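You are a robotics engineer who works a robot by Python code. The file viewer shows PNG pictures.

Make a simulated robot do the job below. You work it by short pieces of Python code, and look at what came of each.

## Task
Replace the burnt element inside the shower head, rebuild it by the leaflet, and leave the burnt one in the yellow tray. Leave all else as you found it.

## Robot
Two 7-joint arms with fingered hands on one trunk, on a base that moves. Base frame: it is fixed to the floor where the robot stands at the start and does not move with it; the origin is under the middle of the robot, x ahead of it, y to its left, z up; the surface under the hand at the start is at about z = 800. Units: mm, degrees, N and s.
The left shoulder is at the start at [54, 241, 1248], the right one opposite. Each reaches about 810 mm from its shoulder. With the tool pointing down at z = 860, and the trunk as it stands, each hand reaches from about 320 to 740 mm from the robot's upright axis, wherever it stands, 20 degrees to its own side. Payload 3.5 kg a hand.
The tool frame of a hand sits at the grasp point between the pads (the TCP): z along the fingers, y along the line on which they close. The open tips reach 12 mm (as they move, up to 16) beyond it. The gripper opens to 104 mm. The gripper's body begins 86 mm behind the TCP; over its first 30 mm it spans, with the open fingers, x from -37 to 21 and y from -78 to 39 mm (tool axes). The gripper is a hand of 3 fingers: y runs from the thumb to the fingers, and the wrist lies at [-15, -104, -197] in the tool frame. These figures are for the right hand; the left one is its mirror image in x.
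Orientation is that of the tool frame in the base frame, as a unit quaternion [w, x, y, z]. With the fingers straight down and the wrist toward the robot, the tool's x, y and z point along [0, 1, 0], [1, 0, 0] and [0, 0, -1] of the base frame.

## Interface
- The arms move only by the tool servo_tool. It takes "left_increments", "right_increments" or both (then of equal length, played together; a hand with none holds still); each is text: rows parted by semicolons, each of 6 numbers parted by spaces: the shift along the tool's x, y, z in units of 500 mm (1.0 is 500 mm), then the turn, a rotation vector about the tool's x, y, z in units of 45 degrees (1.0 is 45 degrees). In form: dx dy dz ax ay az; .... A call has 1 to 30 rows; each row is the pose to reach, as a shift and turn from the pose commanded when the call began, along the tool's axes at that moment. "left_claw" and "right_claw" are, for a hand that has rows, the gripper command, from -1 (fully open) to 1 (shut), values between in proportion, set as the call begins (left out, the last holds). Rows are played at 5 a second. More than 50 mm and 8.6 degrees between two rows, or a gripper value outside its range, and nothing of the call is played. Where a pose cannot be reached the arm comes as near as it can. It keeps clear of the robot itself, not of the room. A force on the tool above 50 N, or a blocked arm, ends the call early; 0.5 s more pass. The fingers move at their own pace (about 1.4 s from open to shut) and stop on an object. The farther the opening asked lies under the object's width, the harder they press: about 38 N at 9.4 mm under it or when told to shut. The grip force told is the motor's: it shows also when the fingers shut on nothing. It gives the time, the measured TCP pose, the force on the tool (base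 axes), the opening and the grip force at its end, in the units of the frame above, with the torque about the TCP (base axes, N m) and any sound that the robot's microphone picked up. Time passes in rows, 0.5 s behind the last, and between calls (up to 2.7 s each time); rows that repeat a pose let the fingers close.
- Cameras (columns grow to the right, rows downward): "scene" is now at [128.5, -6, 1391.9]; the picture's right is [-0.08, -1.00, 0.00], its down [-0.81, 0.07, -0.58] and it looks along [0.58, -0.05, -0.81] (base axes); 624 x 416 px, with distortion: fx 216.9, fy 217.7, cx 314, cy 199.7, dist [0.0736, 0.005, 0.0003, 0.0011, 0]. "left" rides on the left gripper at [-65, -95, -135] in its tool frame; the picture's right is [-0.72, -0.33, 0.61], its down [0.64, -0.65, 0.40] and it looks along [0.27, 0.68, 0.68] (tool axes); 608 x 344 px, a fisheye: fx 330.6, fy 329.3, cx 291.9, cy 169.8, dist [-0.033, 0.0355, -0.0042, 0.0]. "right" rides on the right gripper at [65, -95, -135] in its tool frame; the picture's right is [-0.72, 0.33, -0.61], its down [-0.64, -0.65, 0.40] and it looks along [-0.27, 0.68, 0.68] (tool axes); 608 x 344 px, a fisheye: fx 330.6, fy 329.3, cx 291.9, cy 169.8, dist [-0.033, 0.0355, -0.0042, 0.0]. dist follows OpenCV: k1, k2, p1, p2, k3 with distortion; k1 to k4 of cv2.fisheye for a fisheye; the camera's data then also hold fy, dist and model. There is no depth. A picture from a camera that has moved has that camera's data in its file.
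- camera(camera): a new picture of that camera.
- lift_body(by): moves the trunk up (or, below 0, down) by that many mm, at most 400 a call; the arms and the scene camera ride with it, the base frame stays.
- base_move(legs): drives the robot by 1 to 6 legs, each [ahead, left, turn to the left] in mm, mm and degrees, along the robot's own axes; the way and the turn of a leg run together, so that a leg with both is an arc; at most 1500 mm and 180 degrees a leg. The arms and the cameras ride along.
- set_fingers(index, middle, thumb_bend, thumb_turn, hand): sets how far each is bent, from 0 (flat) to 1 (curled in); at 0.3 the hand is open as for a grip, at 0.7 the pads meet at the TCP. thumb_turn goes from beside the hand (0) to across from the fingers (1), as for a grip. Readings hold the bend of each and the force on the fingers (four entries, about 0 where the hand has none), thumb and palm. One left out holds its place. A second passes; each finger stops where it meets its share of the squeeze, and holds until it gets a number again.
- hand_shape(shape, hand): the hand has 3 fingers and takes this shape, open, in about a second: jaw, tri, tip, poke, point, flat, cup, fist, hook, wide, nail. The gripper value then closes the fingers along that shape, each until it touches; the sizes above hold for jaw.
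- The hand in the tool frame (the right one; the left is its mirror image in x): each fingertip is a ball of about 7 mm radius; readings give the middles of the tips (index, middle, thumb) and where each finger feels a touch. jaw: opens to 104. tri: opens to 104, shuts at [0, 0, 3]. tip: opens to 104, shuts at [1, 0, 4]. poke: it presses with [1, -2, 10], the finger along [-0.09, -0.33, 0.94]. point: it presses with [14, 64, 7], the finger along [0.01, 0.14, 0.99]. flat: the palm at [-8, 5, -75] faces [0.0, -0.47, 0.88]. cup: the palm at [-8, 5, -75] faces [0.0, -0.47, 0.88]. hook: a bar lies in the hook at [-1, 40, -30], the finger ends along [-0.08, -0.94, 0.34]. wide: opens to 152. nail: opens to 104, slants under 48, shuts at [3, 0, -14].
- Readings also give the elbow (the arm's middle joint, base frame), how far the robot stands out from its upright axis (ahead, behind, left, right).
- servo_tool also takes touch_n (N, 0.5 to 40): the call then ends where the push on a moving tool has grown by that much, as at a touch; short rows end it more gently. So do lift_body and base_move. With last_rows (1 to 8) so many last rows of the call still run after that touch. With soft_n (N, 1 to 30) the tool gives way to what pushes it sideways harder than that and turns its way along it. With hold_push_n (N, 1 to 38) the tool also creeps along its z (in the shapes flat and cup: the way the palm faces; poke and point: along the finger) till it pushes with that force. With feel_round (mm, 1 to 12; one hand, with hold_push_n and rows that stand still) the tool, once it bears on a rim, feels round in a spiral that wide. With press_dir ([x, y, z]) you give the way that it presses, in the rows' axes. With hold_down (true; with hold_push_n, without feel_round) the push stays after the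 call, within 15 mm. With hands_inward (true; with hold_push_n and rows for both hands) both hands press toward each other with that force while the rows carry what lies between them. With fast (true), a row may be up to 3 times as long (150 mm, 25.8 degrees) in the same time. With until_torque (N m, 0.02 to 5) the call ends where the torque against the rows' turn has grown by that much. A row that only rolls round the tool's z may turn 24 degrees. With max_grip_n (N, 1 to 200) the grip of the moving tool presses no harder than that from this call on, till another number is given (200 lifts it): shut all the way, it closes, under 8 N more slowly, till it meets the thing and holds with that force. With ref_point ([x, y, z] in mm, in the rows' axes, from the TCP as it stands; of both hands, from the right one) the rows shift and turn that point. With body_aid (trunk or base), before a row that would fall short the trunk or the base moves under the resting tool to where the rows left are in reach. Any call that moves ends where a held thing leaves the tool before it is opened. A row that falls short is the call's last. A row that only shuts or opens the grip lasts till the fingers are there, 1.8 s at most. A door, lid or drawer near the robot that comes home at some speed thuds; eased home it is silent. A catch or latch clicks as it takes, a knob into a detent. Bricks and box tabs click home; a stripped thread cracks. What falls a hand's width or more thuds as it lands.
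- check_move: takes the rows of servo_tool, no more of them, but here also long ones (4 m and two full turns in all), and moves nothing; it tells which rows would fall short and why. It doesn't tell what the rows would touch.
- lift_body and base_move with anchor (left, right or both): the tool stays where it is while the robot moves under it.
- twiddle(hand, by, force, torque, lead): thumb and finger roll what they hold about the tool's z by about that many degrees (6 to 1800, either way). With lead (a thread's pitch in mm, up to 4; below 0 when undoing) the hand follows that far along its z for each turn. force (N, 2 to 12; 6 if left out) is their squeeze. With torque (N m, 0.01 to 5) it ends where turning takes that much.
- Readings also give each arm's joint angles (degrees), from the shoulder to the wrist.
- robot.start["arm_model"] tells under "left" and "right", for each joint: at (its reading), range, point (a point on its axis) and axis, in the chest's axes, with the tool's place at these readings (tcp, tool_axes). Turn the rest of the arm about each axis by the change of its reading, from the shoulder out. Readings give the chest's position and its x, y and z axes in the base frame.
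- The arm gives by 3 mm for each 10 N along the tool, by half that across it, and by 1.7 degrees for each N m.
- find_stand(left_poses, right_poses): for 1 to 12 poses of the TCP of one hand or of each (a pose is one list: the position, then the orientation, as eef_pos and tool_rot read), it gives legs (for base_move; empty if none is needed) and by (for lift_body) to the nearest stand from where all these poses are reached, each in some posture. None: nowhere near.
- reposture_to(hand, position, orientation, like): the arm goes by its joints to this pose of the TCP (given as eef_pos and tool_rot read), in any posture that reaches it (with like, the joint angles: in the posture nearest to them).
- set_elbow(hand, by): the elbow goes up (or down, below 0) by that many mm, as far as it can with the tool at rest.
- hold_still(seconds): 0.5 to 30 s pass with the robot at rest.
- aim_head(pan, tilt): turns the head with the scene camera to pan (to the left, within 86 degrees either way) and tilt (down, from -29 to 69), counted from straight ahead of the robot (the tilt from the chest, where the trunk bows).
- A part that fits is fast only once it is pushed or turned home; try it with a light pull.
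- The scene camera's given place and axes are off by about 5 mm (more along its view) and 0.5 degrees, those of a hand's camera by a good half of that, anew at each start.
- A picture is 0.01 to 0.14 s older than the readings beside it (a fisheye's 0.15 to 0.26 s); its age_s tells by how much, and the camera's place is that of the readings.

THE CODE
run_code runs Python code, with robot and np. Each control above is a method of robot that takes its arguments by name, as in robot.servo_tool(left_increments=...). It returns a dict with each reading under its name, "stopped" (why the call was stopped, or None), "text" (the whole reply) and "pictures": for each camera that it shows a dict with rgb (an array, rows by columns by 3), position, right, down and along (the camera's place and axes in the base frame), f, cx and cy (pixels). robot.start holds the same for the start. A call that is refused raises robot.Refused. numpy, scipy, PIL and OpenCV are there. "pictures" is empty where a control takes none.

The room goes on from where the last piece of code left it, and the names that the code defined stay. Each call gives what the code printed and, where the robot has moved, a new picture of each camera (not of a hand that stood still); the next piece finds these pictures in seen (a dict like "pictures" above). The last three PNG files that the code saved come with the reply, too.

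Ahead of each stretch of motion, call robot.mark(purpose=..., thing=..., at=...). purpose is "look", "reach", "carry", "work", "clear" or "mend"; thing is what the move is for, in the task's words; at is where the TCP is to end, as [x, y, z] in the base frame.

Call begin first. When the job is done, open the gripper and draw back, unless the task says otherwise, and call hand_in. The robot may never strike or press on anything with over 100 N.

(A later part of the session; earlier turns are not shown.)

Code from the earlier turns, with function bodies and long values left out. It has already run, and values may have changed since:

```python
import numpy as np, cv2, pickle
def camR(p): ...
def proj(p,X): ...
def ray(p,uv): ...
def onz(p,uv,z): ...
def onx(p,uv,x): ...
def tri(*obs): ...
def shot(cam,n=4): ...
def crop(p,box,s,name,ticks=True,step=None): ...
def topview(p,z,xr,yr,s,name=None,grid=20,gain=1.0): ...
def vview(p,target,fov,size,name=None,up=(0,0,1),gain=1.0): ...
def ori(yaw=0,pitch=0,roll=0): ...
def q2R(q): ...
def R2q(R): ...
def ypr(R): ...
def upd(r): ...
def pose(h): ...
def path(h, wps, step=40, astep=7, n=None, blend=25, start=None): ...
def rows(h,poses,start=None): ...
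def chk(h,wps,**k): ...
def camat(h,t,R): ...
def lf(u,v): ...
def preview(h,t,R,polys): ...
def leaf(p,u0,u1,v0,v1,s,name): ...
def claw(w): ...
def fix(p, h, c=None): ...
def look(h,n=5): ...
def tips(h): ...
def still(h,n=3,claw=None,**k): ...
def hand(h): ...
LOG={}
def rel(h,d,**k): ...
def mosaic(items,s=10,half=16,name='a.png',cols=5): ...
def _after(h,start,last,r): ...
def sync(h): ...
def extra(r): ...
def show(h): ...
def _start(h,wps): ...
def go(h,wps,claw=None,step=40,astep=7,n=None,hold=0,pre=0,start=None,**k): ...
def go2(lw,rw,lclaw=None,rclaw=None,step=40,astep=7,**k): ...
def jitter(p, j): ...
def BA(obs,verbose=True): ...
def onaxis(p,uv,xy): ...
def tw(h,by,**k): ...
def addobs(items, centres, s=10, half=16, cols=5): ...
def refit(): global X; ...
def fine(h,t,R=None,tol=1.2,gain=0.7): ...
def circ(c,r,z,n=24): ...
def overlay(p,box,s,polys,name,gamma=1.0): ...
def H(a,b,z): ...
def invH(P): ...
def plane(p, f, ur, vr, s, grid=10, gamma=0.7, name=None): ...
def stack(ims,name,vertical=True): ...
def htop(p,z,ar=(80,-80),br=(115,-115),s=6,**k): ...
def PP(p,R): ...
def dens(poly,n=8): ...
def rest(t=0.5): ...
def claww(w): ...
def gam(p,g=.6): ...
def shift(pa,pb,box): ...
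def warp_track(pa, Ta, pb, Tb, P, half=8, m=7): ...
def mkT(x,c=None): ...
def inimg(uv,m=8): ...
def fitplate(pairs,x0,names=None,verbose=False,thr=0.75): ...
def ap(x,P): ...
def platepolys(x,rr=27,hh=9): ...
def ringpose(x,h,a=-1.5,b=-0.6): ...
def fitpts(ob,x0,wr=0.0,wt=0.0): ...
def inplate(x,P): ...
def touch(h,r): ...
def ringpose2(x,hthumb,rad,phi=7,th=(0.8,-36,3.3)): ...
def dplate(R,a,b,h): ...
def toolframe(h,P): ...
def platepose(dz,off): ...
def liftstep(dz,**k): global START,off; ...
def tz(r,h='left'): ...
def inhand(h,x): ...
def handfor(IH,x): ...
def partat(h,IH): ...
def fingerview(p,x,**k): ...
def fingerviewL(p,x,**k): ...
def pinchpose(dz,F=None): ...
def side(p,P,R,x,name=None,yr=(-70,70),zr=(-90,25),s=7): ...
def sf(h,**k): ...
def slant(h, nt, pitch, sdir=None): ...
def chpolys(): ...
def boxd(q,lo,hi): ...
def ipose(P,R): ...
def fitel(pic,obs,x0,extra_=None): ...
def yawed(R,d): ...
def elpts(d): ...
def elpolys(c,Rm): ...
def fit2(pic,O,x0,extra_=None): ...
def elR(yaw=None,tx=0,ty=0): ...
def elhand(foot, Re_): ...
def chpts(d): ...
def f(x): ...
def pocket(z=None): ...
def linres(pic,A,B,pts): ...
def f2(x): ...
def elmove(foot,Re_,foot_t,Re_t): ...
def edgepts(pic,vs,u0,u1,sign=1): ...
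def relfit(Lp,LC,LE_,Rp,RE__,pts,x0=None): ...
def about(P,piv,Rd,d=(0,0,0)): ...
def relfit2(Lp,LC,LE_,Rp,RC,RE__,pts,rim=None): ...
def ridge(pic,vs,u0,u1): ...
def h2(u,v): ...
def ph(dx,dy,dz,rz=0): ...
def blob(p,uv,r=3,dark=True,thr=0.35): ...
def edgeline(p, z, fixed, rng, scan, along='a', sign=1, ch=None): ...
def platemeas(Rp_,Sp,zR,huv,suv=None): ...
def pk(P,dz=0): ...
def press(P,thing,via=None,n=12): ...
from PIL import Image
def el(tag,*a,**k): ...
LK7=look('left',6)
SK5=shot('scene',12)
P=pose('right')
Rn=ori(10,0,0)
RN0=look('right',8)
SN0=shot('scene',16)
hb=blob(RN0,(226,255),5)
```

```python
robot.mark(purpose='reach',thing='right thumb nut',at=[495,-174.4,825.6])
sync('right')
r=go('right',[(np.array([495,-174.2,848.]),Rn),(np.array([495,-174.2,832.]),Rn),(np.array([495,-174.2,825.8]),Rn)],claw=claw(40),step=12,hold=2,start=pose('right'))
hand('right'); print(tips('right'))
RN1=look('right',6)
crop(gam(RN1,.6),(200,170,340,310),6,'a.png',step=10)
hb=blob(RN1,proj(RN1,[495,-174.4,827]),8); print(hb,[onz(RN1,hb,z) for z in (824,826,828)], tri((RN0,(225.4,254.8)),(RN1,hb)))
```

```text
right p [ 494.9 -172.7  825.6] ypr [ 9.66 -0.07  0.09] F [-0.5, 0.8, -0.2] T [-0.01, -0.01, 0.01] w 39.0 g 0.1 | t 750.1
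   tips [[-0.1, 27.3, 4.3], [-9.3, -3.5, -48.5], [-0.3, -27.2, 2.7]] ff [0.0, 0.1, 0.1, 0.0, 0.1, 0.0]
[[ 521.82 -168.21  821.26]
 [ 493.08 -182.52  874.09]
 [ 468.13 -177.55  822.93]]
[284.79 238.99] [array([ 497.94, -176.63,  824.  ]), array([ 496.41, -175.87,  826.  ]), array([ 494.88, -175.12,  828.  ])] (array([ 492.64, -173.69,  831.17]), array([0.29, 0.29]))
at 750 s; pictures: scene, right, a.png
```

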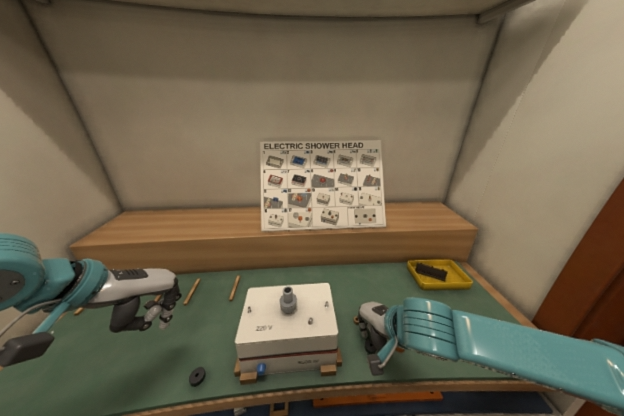

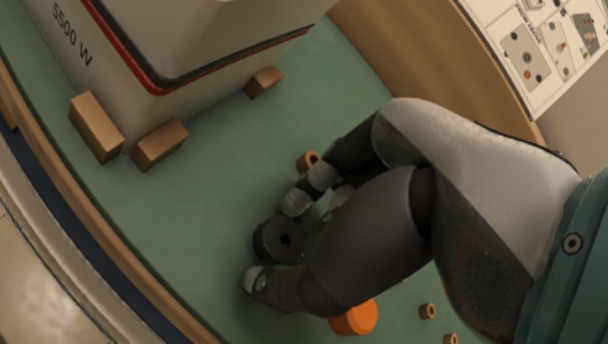

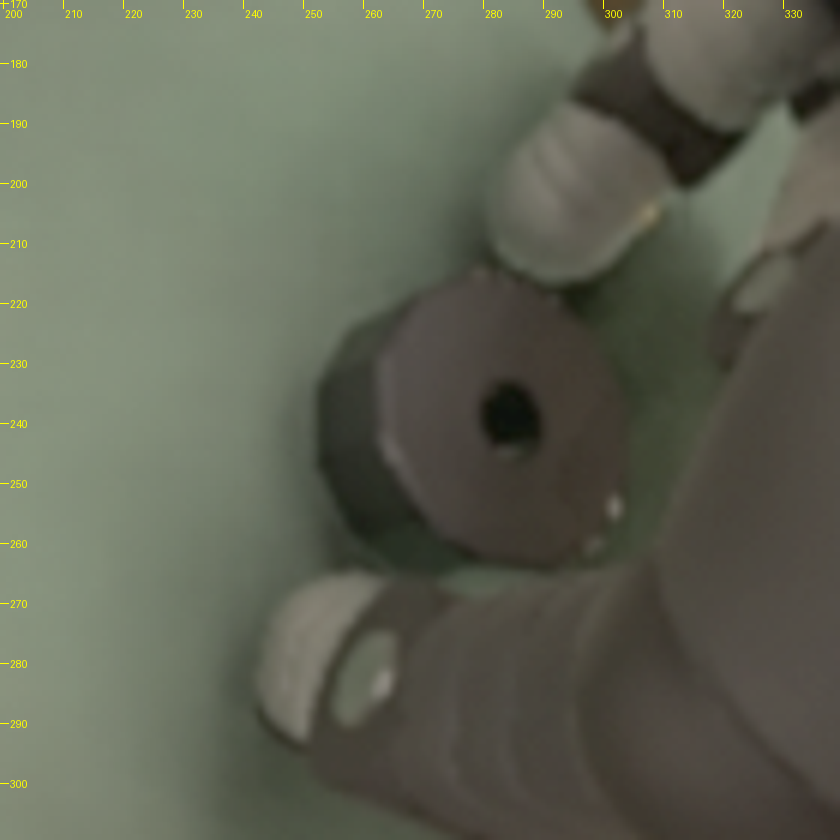

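```python
P=pose('right')
r=go('right',[(P[0]+[0.2,-1.9,0.4],Rn)],claw=claw(33),hold=1,start=P)
r=still('right',4,claw=1,max_grip_n=12)
hand('right'); touch('right',r)
RN2=look('right',6)
crop(gam(RN2,.6),(200,170,340,310),6,'a.png',step=10)
hb=blob(RN2,(284,237),8); print(hb,[onz(RN2,hb,z) for z in (824,826,828,830)])
```

```text
right p [ 495.3 -173.9  826.9] ypr [10.23  0.38 -0.28] F [-0.4, -0.6, -0.6] T [-0.02, 0.04, -0.04] w 31.1 g 0.1 | t 751.0
right p [ 495.3 -173.9  826.8] ypr [10.23  0.38 -0.28] F [0.1, 0.0, -0.1] T [0.01, 0.0, 0.01] w 22.2 g 12.4 | t 752.9
   tips [[-0.2, 17.5, 4.3], [-9.5, -2.7, -55.9], [-0.2, -18.9, 3.2]] ff [11.3, 0.0, 0.0, 0.1, 11.3, 0.0]
    ['right_touch: [[-0.2, 12.5, 3.4], -, [0.2, -13.8, 2.5]]']
[280.56 235.74] [array([ 497.87, -174.63,  824.  ]), array([ 496.32, -173.93,  826.  ]), array([ 494.76, -173.23,  828.  ]), array([ 493.21, -172.53,  830.  ])]
at 753 s; pictures: scene, right, a.png
```

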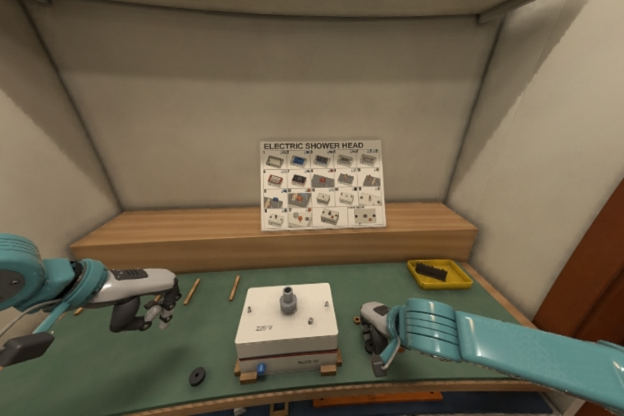

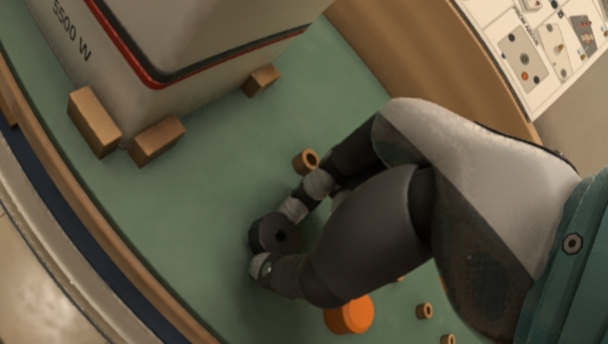

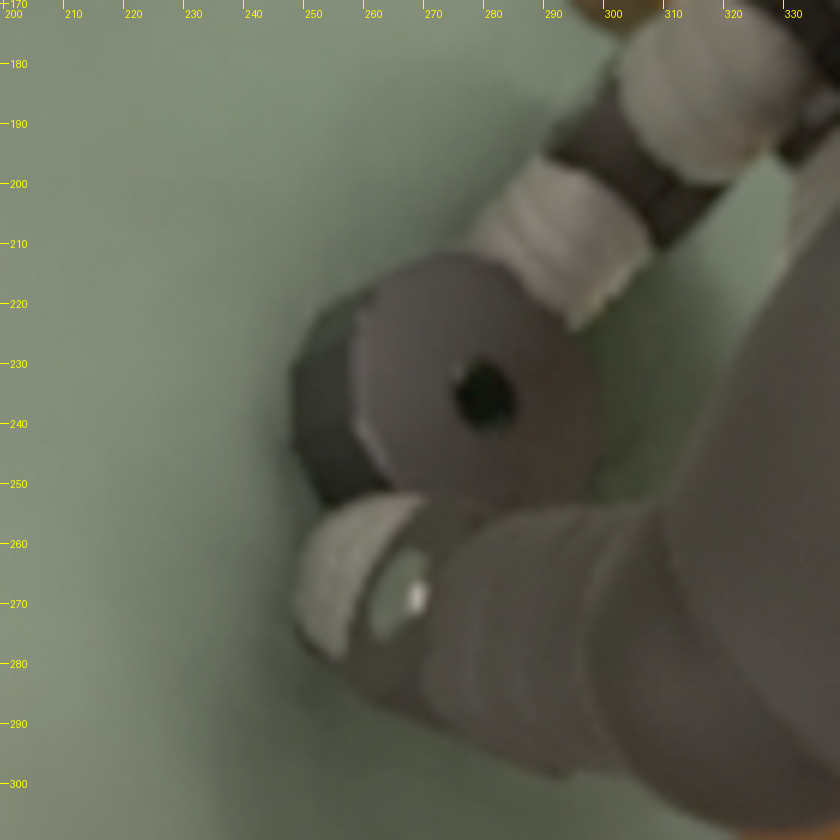

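```python
robot.mark(purpose='carry',thing='right thumb nut',at=[529.5,-76,935])
RnS=ori(100,0,0)
wps=[(np.array([495.3,-174,850.]),ori(14,0,0)),(np.array([500,-168,915.]),ori(42,0,0)),(np.array([512,-135,958.]),ori(70,0,0)),(np.array([526,-90,965.]),ori(93,0,0)),(np.array([529.5,-76,958.]),RnS)]
chk('right',wps)
r=go('right',wps,hold=3,start=pose('right'))
hand('right')
RN3=look('right',8); SN1=shot('scene',16)
crop(gam(RN3,.6),(200,170,340,310),7,'a.png',step=10)
crop(gam(SN1,.7),(305,270,350,320),16,'b.png',step=5)
```

```text
right every row is in reach
right fingertips at the last pose, as now bent (base frame): [[527.0, -60.0, 955.0], [539.0, -79.0, 1014.0], [533.0, -96.0, 955.0]]
right p [531.1 -78.5 959.4] ypr [99.87  0.48  0.19] F [0.0, 1.0, 0.7] T [-0.01, 0.01, 0.01] w 22.2 g 12.2 | t 756.4
   tips [[-0.4, 16.9, 4.6], [-9.2, -2.3, -59.0], [-0.2, -18.9, 3.2]] ff [11.2, 0.0, 0.0, 0.1, 11.1, 0.1]
at 756 s; pictures: scene, right, a.png, b.png
```

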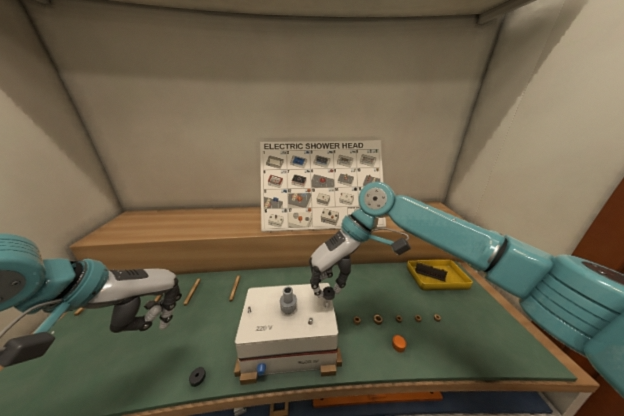

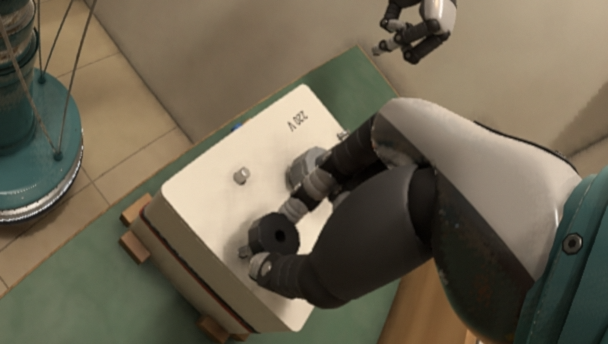

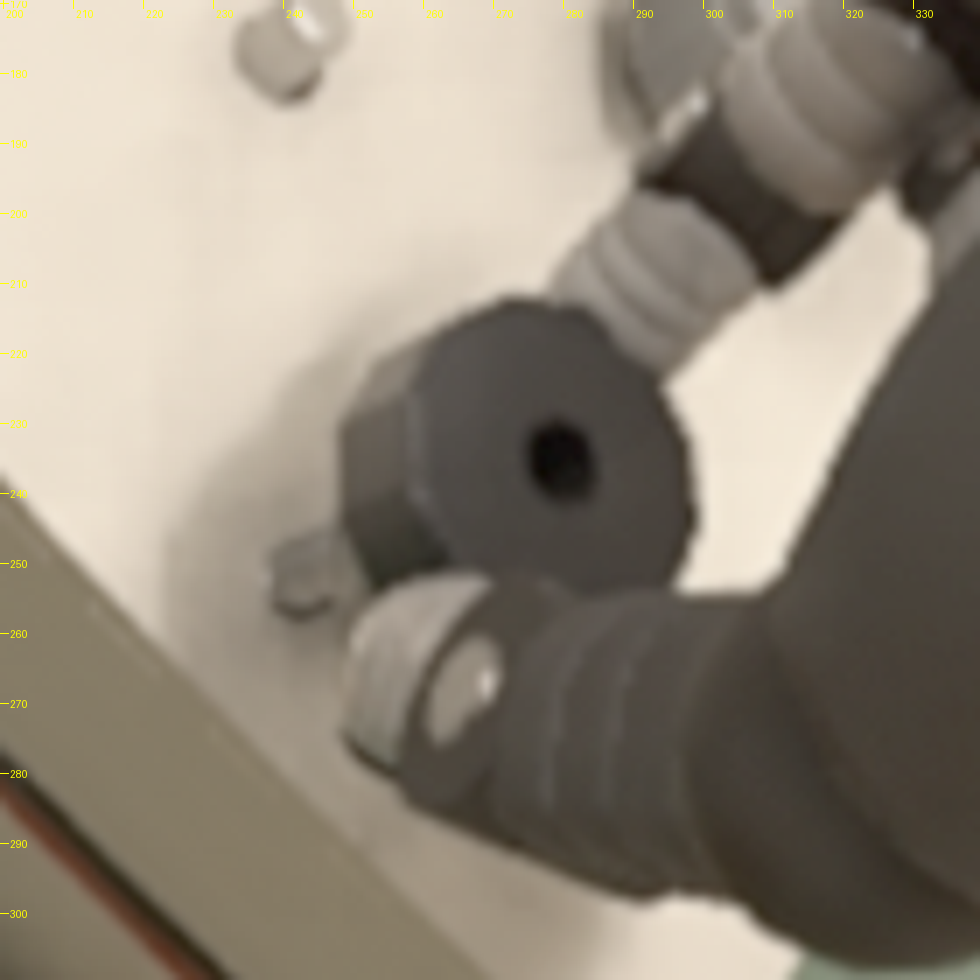

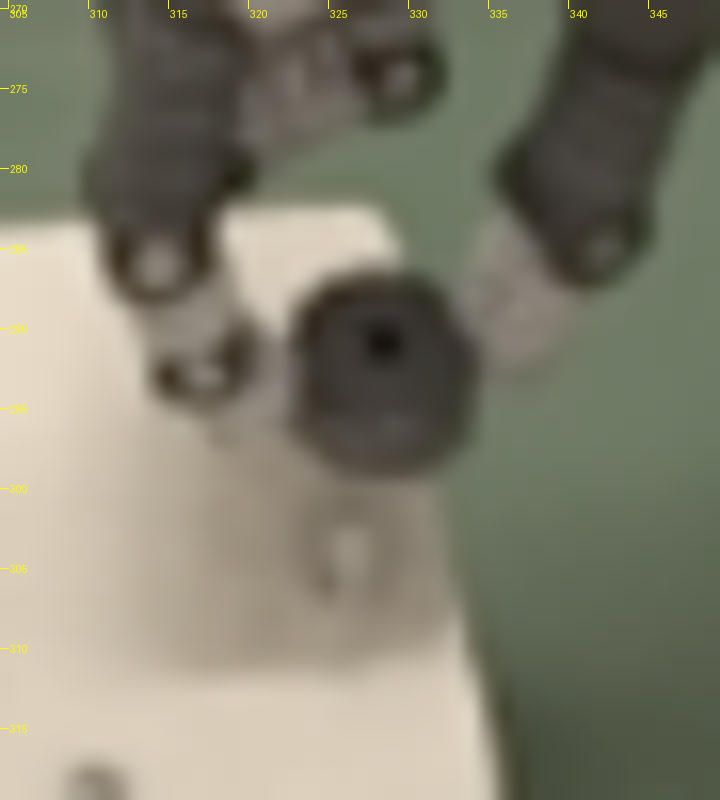

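```python
nr=blob(RN3,(279.7,235.7),8); ns=blob(SN1,(328.4,290.8),3); print(nr,ns, SN0['position'],SN1['position'],shift(SN0,SN1,(345,308,445,358)))
crop(gam(RN3,.8),(228,236,262,266),24,'a.png',step=5)
crop(gam(SN0,1.5),(318,294,334,312),40,'b.png',step=2)
print('nut tri',tri((RN3,nr),(SN1,ns)))
print('stud base tri',tri((RN3,(242.3,252.6)),(SN0,(326,305.6))))
for z in (960,961,962): print('nut',z,onz(RN3,nr,z),onz(SN1,ns,z))
for z in (912,913,914): print('base',z,onz(RN3,(242.3,252.6),z),onz(SN0,(326,305.6),z),onz(RN0,(222.5,34.5),z))
for z in (925,926,927): print('top',z,onz(SN0,(326.3,301.5),z),onz(RN0,(232.5,20.5),z))
print(tri((RN3,(242.3,252.6)),(RN0,(222.5,34.5))))
```

```text
[279.5 235.3] [328.48 290.82] [ 186.2  -10.  1335.8] [ 185.9   -9.9 1336.4] [-0.37, 0.01, 0.07]
nut tri (array([528.58, -76.67, 957.95]), array([1.46, 1.46]))
stud base tri (array([531.14, -72.59, 910.84]), array([1.27, 1.27]))
nut 960 [529.2  -76.99 960.  ] [524.94 -76.77 960.  ]
nut 961 [528.85 -77.76 961.  ] [524.04 -76.59 961.  ]
nut 962 [528.51 -78.53 962.  ] [523.14 -76.41 962.  ]
base 912 [531.89 -72.26 912.  ] [528.8  -72.98 912.  ] [536.55 -74.25 912.  ]
base 913 [531.62 -72.85 913.  ] [527.99 -72.83 913.  ] [535.22 -74.77 913.  ]
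base 914 [531.35 -73.44 914.  ] [527.18 -72.68 914.  ] [533.89 -75.3  914.  ]
top 925 [528.32 -73.31 925.  ] [533.89 -75.   925.  ]
top 926 [527.49 -73.16 926.  ] [532.4  -75.59 926.  ]
top 927 [526.66 -73.01 927.  ] [530.91 -76.17 927.  ]
(array([530.41, -76.07, 917.02]), array([0.73, 0.73]))
at 756 s; pictures: a.png, b.png
```

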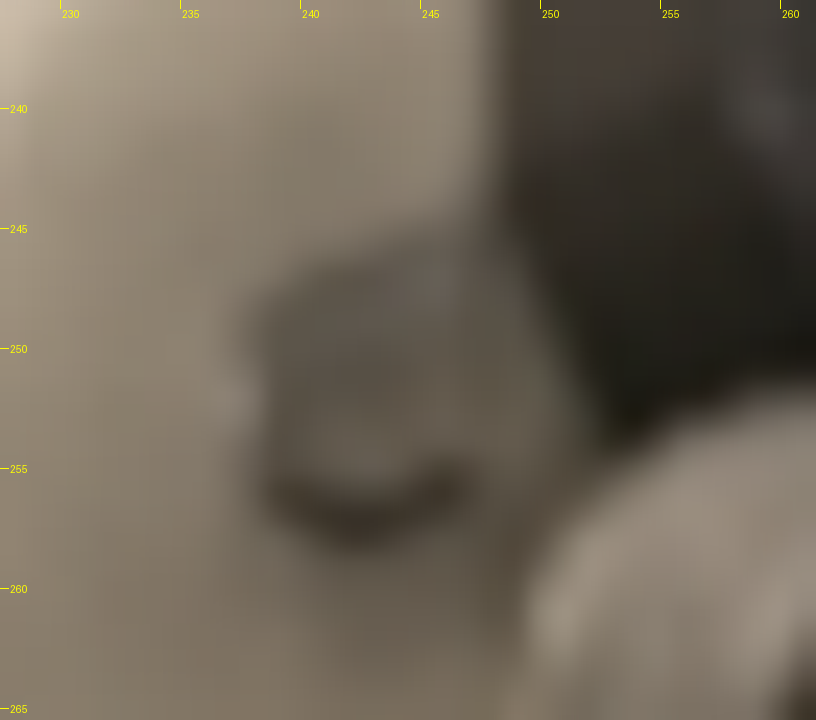

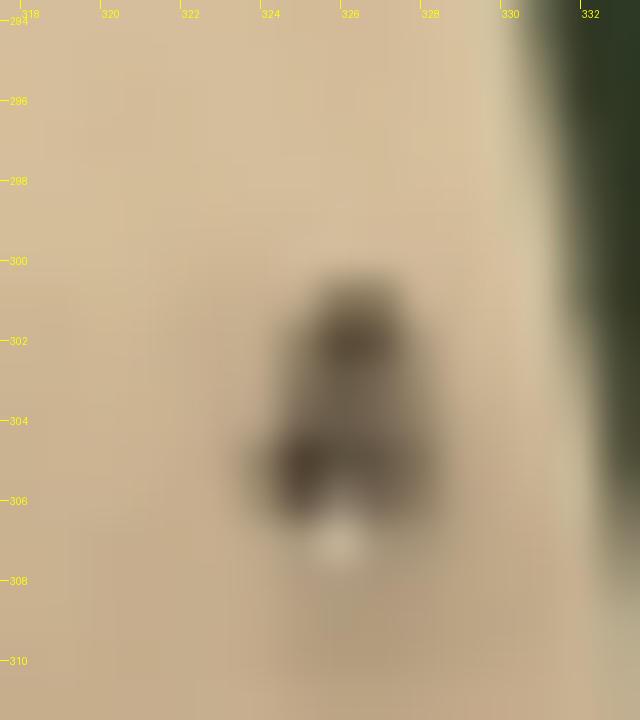

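```python
def delta2(pa,ua,za,sa,zsa,pb,ub,zb,sb,zsb,pa0=None,pb0=None):
    # offset (target - held) from two cameras, using only the across-view components
    A=[];b=[]
    for p,u,z,s,zs,p0 in ((pa,ua,za,sa,zsa,pa0 or pa),(pb,ub,zb,sb,zsb,pb0 or pb)):
        X=onz(p,u,z); S=onz(p0,s,zs); d=(X-p['position'])[:2]; d/=np.linalg.norm(d); n=np.array([-d[1],d[0]])
        A.append(n); b.append(n@(S-X)[:2]); print('  full',(S-X)[:2],'perp',n,round(b[-1],2))
    return np.linalg.solve(np.array(A),np.array(b))
P=pose('right')
d=delta2(RN3,nr,P[0][2]+1.2,(242.3,251.3),913,SN1,ns,P[0][2]+1.2,(326.3,301.6),926,pb0=SN0); print(d)
tg=np.array([P[0][0]+d[0],P[0][1]+d[1],945.5])
r=go('right',[(np.array([tg[0],tg[1],952]),RnS),(tg,RnS)],step=5,hold=3,start=P,touch_n=2.5)
RN4=look('right',8); SN2=shot('scene',16)
crop(gam(RN4,.6),(220,200,320,280),10,'a.png',step=10)
crop(gam(SN2,.7),(305,275,350,320),16,'b.png',step=5)
nr=blob(RN4,(279.7,235.7),8); ns=blob(SN2,(327,296),3); print(nr,ns)
P=pose('right')
print(onz(RN4,nr,P[0][2]+1.2),onz(SN2,ns,P[0][2]+1.2),onz(SN0,(326.3,301.6),926),onz(RN3,(242.3,251.3),913))
```

```text
full [2.09 5.31] perp [-0.91  0.41] 0.25
  full [2.84 3.54] perp [0.19 0.98] 4.02
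[1.43 3.82]
right p [531.6 -74.2 944.6] ypr [99.98 -0.13 -0.22] F [-0.6, 0.2, -0.8] T [0.03, -0.01, 0.01] w 22.2 g 11.8 | t 758.2
[279.58 235.38] [326.22 296.05]
[528.39 -76.26 945.8 ] [524.63 -72.17 945.8 ] [527.24 -73.12 926.  ] [531.08 -72.15 913.  ]
at 758 s; pictures: scene, right, a.png, b.png
```

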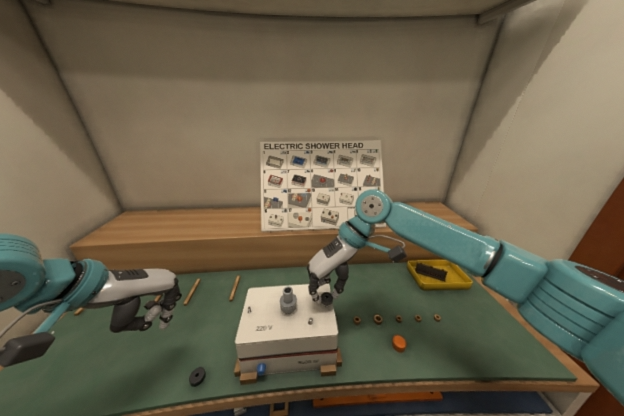

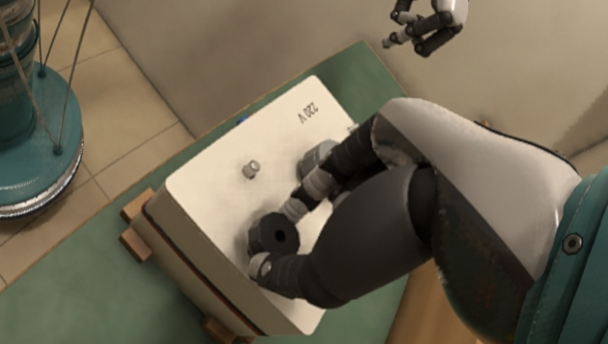

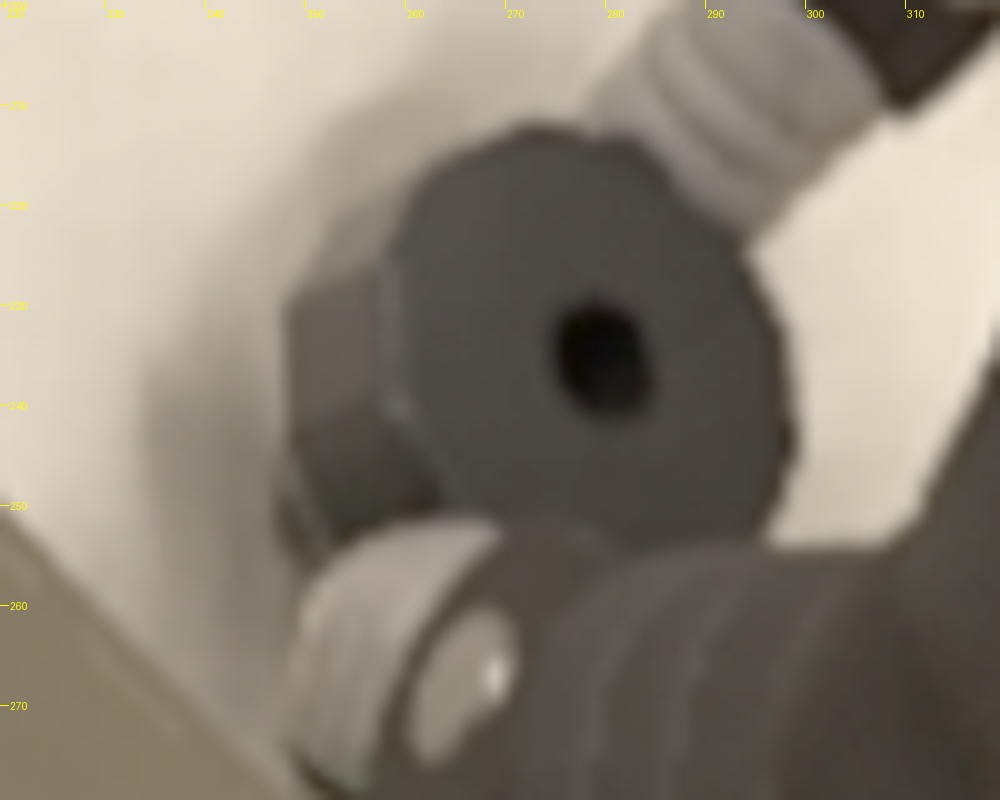

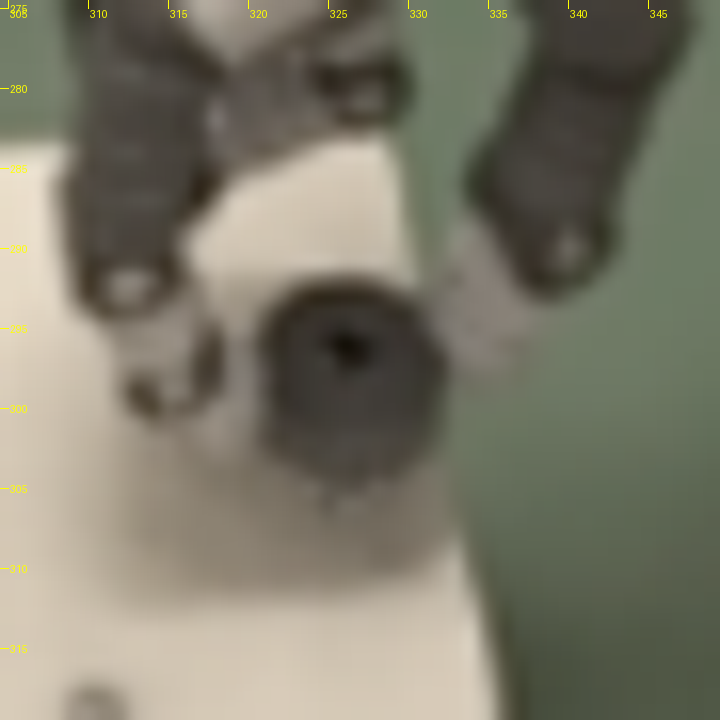

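```python
P=pose('right')
tg=P[0]+[0.6,-0.6,0]
r=go('right',[(np.array([tg[0],tg[1],942.5]),RnS),(np.array([tg[0],tg[1],931.]),RnS)],step=2,hold=2,start=P,touch_n=2.5)
hand('right')
RN5=look('right',8); SN3=shot('scene',16)
crop(gam(RN5,.6),(220,200,320,280),10,'a.png',step=10)
crop(gam(SN3,.7),(305,275,350,320),16,'b.png',step=5)
nr=blob(RN5,(279.7,235.7),8); print(nr)
```

```text
right p [531.7 -75.4 932.8] ypr [99.87  0.02  0.23] F [-0.1, -1.5, 0.3] T [-0.02, 0.02, -0.02] w 23.3 g 11.9 | t 760.5
   >> stopped in row 9 (right hand): the force on the tool changed by as much as was asked; the commanded pose now lies on the row's line, as far along as the tool got
   tips [[-0.4, 16.9, 4.6], [-9.2, -2.3, -59.0], [-0.2, -18.9, 3.2]] ff [10.5, 0.1, 0.0, 0.1, 11.8, 0.1]
[279.67 235.91]
at 760 s; pictures: scene, right, a.png, b.png
```

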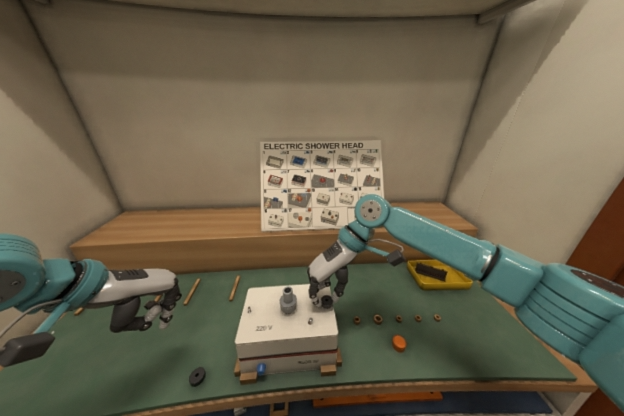

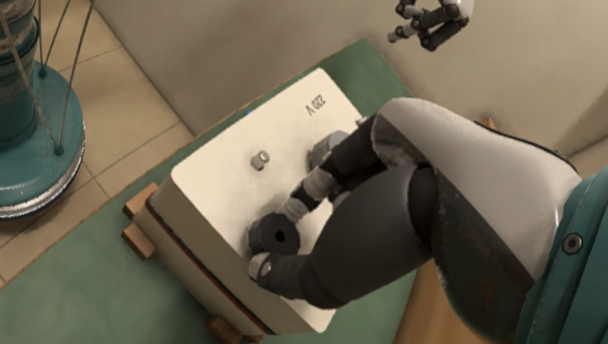

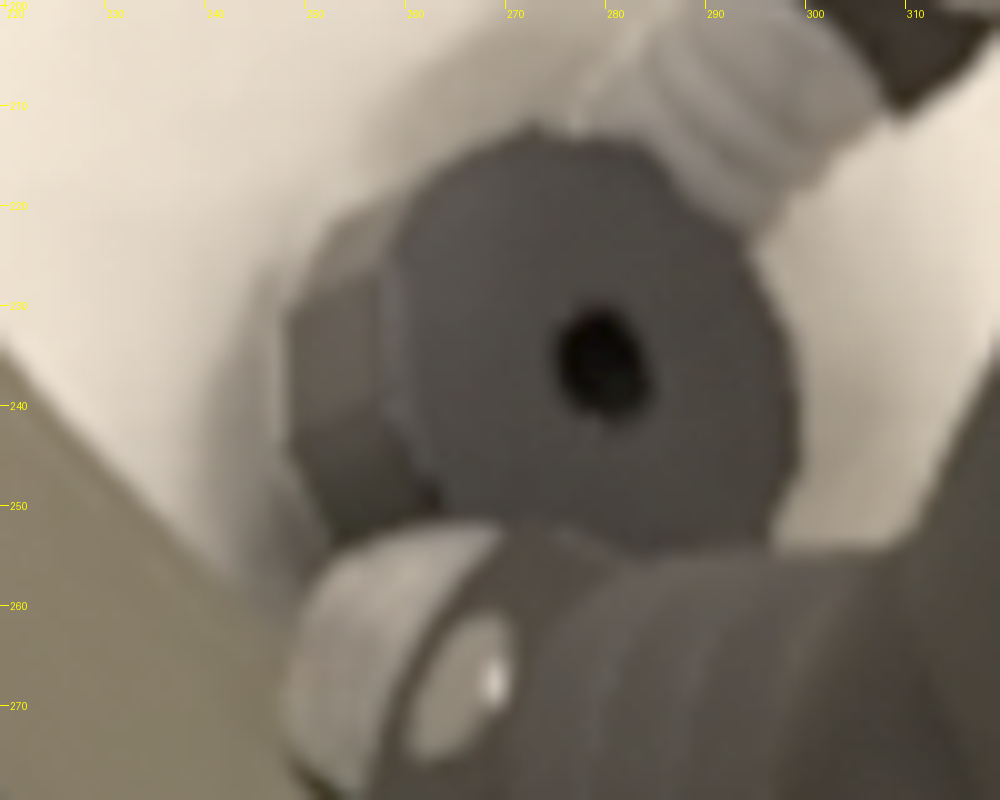

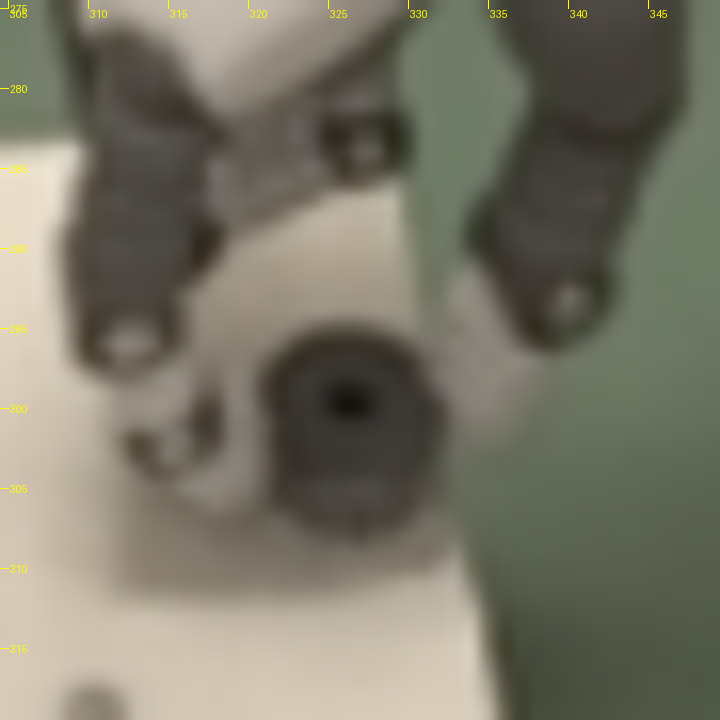

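```python
robot.mark(purpose='work',thing='right thumb nut',at=[531,-75.5,927])
r=tw('right',1700,force=8,lead=1.5,torque=0.15)
print(r['text'][-900:])
RN6=look('right',8); SN4=shot('scene',16)
crop(gam(RN6,.6),(220,200,320,280),10,'a.png',step=10)
crop(gam(SN4,.7),(305,275,350,320),16,'b.png',step=5)
```

```text
right p [564.8 -80.1 936.5] ypr [-7.7  -0.19  0.47] F [18.3, -2.5, 16.9] T [0.07, 0.37, -0.07] w 35.2 g 0.0 | t 843.0
   >> fingers rolled: 1295.0 / strokes: 31 / stopped: the twist at the wrist rose to the torque asked for
   tips [[0.5, 24.5, 3.9], [-7.8, -3.1, -47.0], [-0.7, -25.1, 2.9]] ff [1.4, 0.0, 0.0, 0.0, 22.5, 0.0]
4, 0.753, 0.658, 0.002]
right_contact_force: [18.3, -2.5, 16.9]
right_mean force: [11.82, -1.32, 8.63]
right_ft_torque: [0.07, 0.37, -0.07]
right_gripper_width: 35.2
right_grip_force: 0.0
right_shape: tip
right_bend: [0.57, 0.93, 0.53, 1.0]
right_finger forces: [1.4, 0.0, 0.0, 0.0, 22.5, 0.0]
right_fingertips: [[0.5, 24.5, 3.9], [-7.8, -3.1, -47.0], [-0.7, -25.1, 2.9]]
right_touch: [[-0.1, 21.1, 9.5], -, [2.8, -32.8, 3.2]]
right_joint angles: [83.9, 23.8, -72.6, 102.4, 40.7, -96.0, 76.5]
right_elbow: [361.3, -335.8, 1078.3]
trunk travel left (down, up): [-245.0, 509.0]
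robot x, y, heading: [-0.6, 3.2, 0.1]
stands out: [614.0, 240.0, 564.0, 402.0]
chest position: [65.3, -0.2, 1151.8]
chest axes: [[0.9843, 0.0, -0.1763], [0.0, 1.0, 0.0001], [0.1763, -0.0001, 0.9843]]
head pan, tilt: [-6.0, 25.1]
fingers rolled: 1295.0
strokes: 31
stopped: the twist at the wrist rose to the torque asked for
at 843 s; pictures: scene, right, a.png, b.png
```

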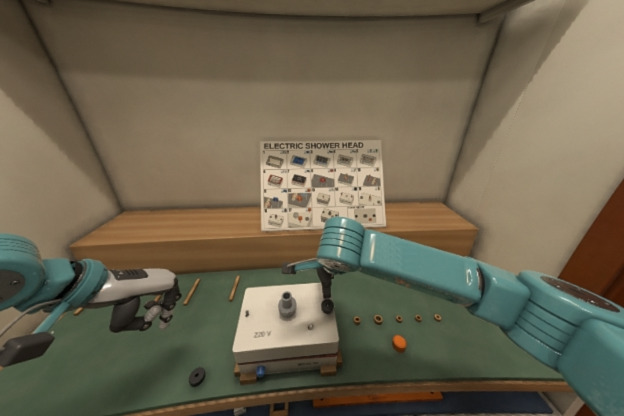

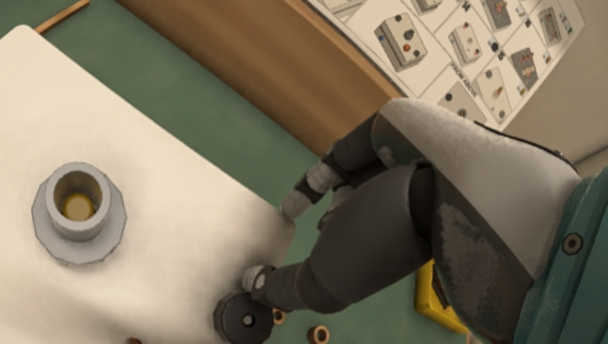

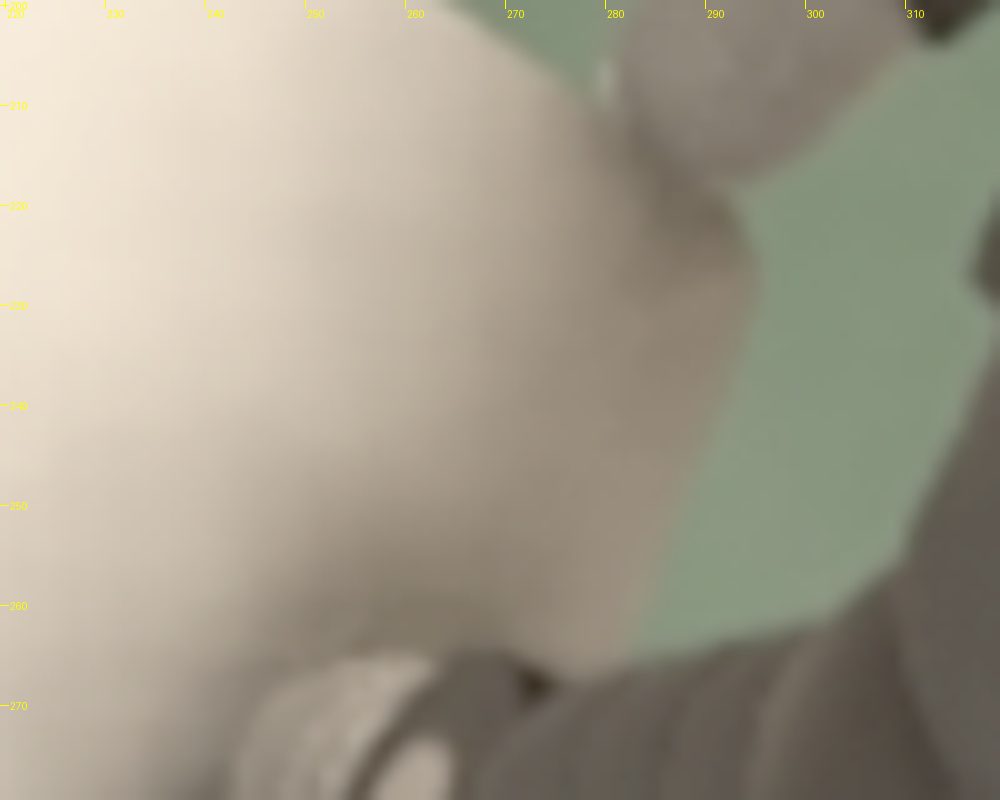

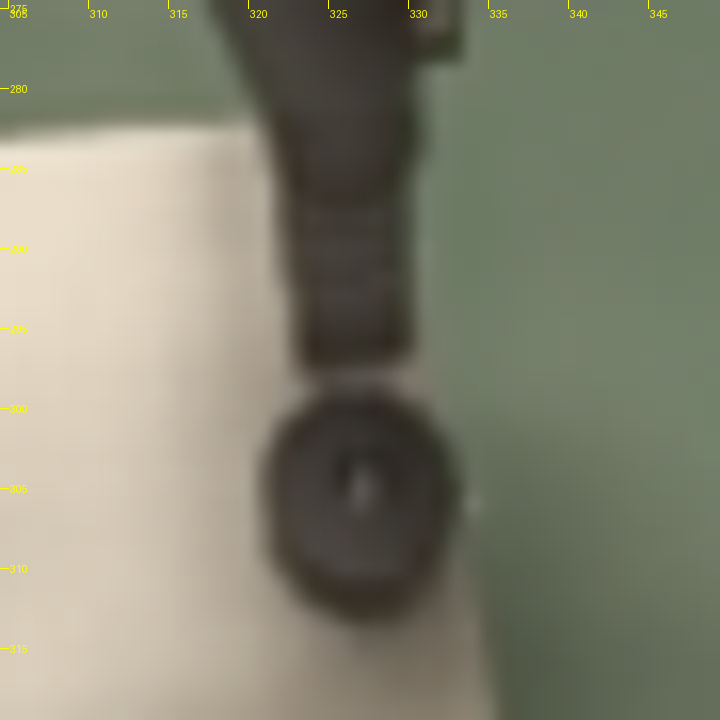

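```python
LN1=look('left',8)
crop(SN4,(225,270,350,390),8,'a.png',step=10)
crop(gam(LN1,.8),(270,0,490,170),5,'b.png',step=10)
Image.fromarray(RN6['rgb']).resize((1216,688)).save('c.png')
print(r['text'][:300]); print([k for k in r.keys()]); print(r.get('sound'))
```

```text
clock: 843.0
left_eef_pos: [496.7, 234.4, 961.1]
left_tool_rot: [0.0, 0.913, 0.408, -0.001]
left_contact_force: [0.3, 0.0, 0.2]
left_mean force: [0.11, -0.09, 0.06]
left_ft_torque: [0.03, 0.02, -0.02]
left_gripper_width: 0.0
left_grip_force: 0.1
left_shape: poke
left_bend: [0.71, 0.93, 1.0, 1.0]
lef
['stopped', 'text', 'clock', 'left_eef_pos', 'left_tool_rot', 'left_contact_force', 'left_mean force', 'left_ft_torque', 'left_gripper_width', 'left_grip_force', 'left_shape', 'left_bend', 'left_finger forces', 'left_fingertips', 'left_joint angles', 'left_elbow', 'right_eef_pos', 'right_tool_rot', 'right_contact_force', 'right_mean force', 'right_ft_torque', 'right_gripper_width', 'right_grip_force', 'right_shape', 'right_bend', 'right_finger forces', 'right_fingertips', 'right_touch', 'right_joint angles', 'right_elbow', 'trunk travel left (down, up)', 'robot x, y, heading', 'stands out', 'chest position', 'chest axes', 'head pan, tilt', 'fingers rolled', 'strokes', 'pictures']
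None
at 843 s; pictures: a.png, b.png, c.png
```

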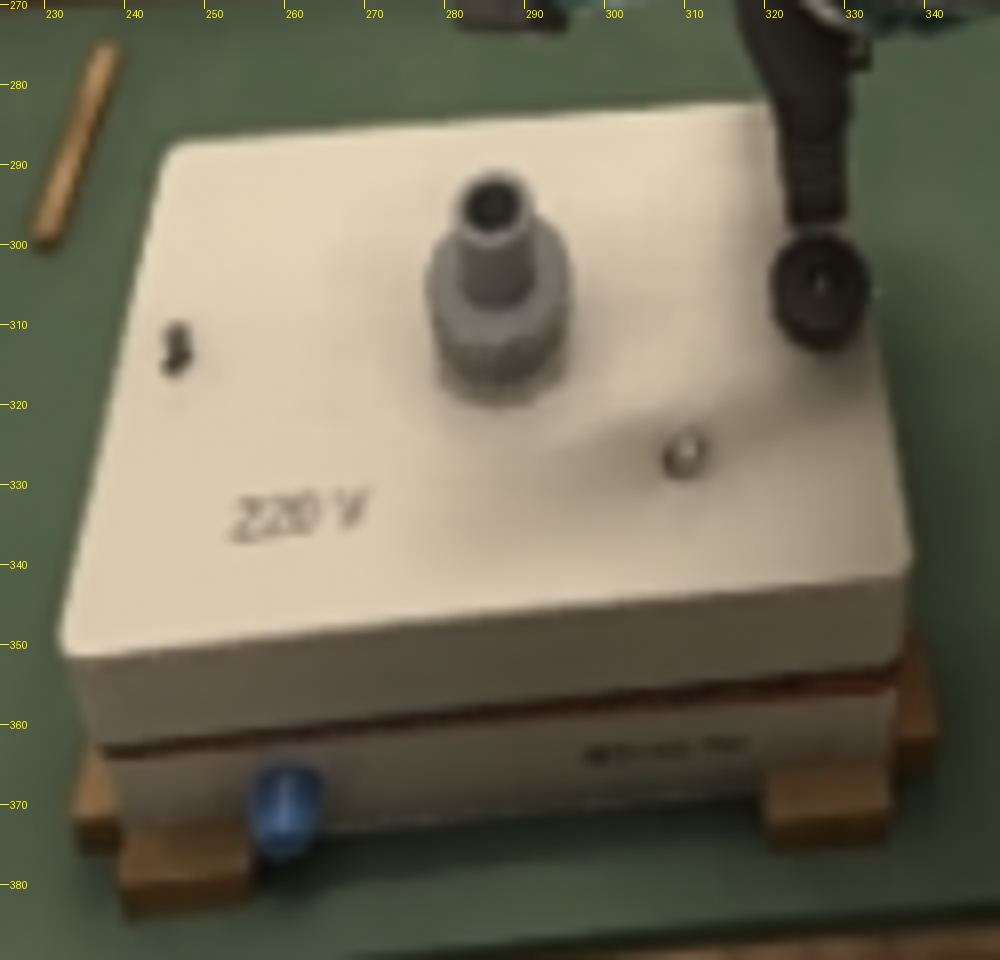

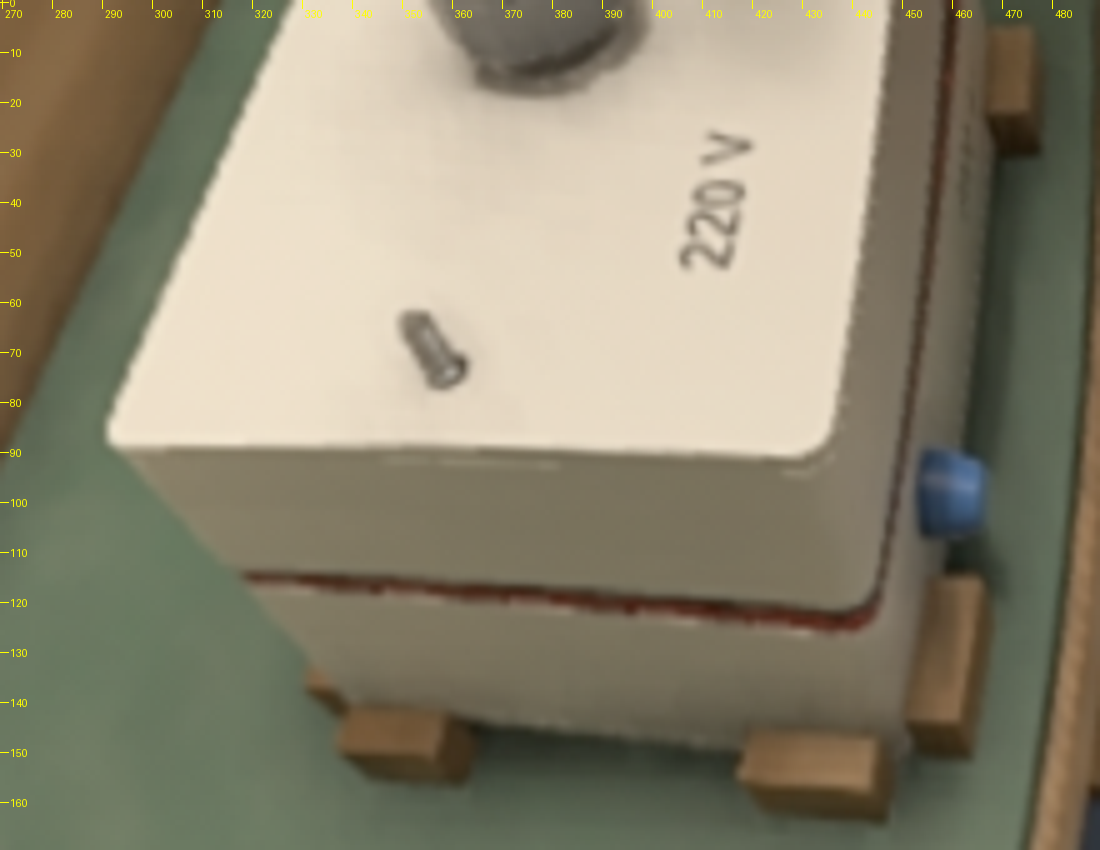

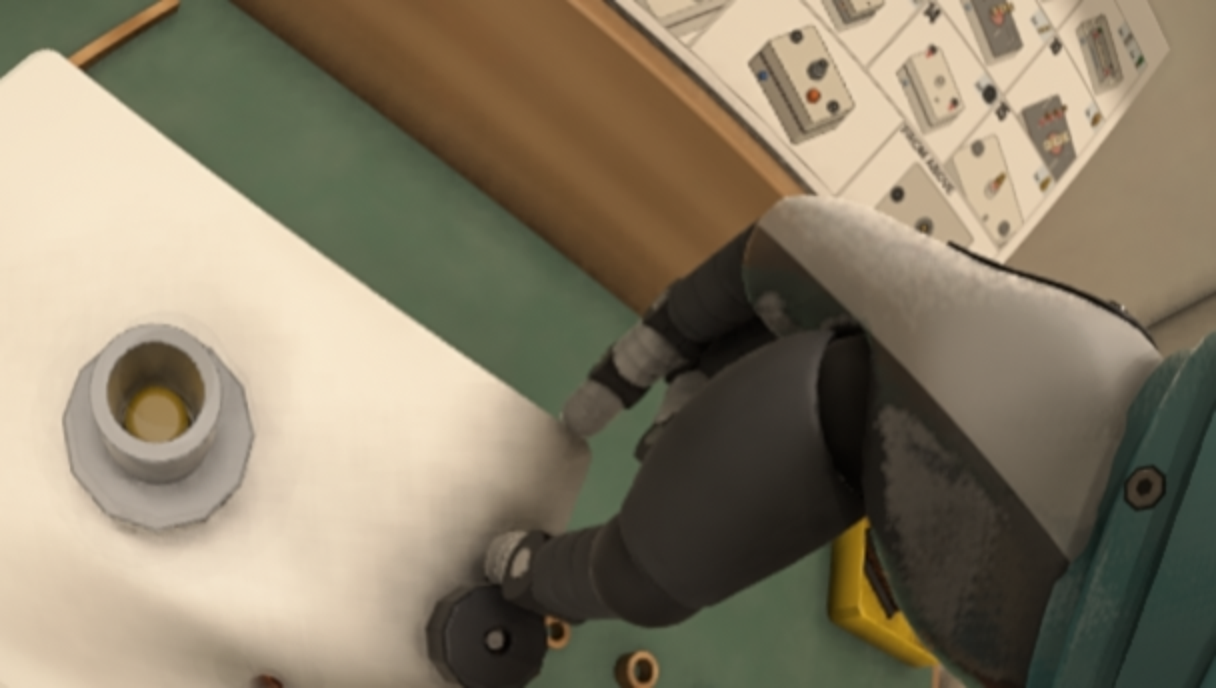

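```python
robot.mark(purpose='mend',thing='shower head (tipped by the thumb)',at=[583,-80,935])
P=pose('right')
r=go('right',[(P[0]+[9,-0.5,-1.5],P[1]),(P[0]+[19,-1,-1.5],P[1])],step=1.3,hold=2,start=P)
hand('right'); touch('right',r)
RN7=look('right',8); SN5=shot('scene',16); LN2=look('left',8)
crop(SN5,(225,270,350,390),8,'a.png',step=10)
crop(gam(LN2,.8),(270,0,490,170),5,'b.png',step=10)
Image.fromarray(RN7['rgb']).resize((1216,688)).save('c.png')
```

```text
right p [578.6 -79.4 928.6] ypr [-7.7  -0.51  0.29] F [8.4, 0.4, 5.8] T [0.01, 0.21, -0.05] w 36.1 g 0.0 | t 847.4
   tips [[0.5, 24.9, 3.8], [-8.3, -3.2, -47.5], [0.0, -29.7, 4.8]] ff [0.0, 0.0, 0.0, 0.1, 9.7, 0.0]
    ['right_touch: [-, -, [0.8, -37.1, 2.6]]']
at 847 s; pictures: scene, right, a.png, b.png, c.png
```

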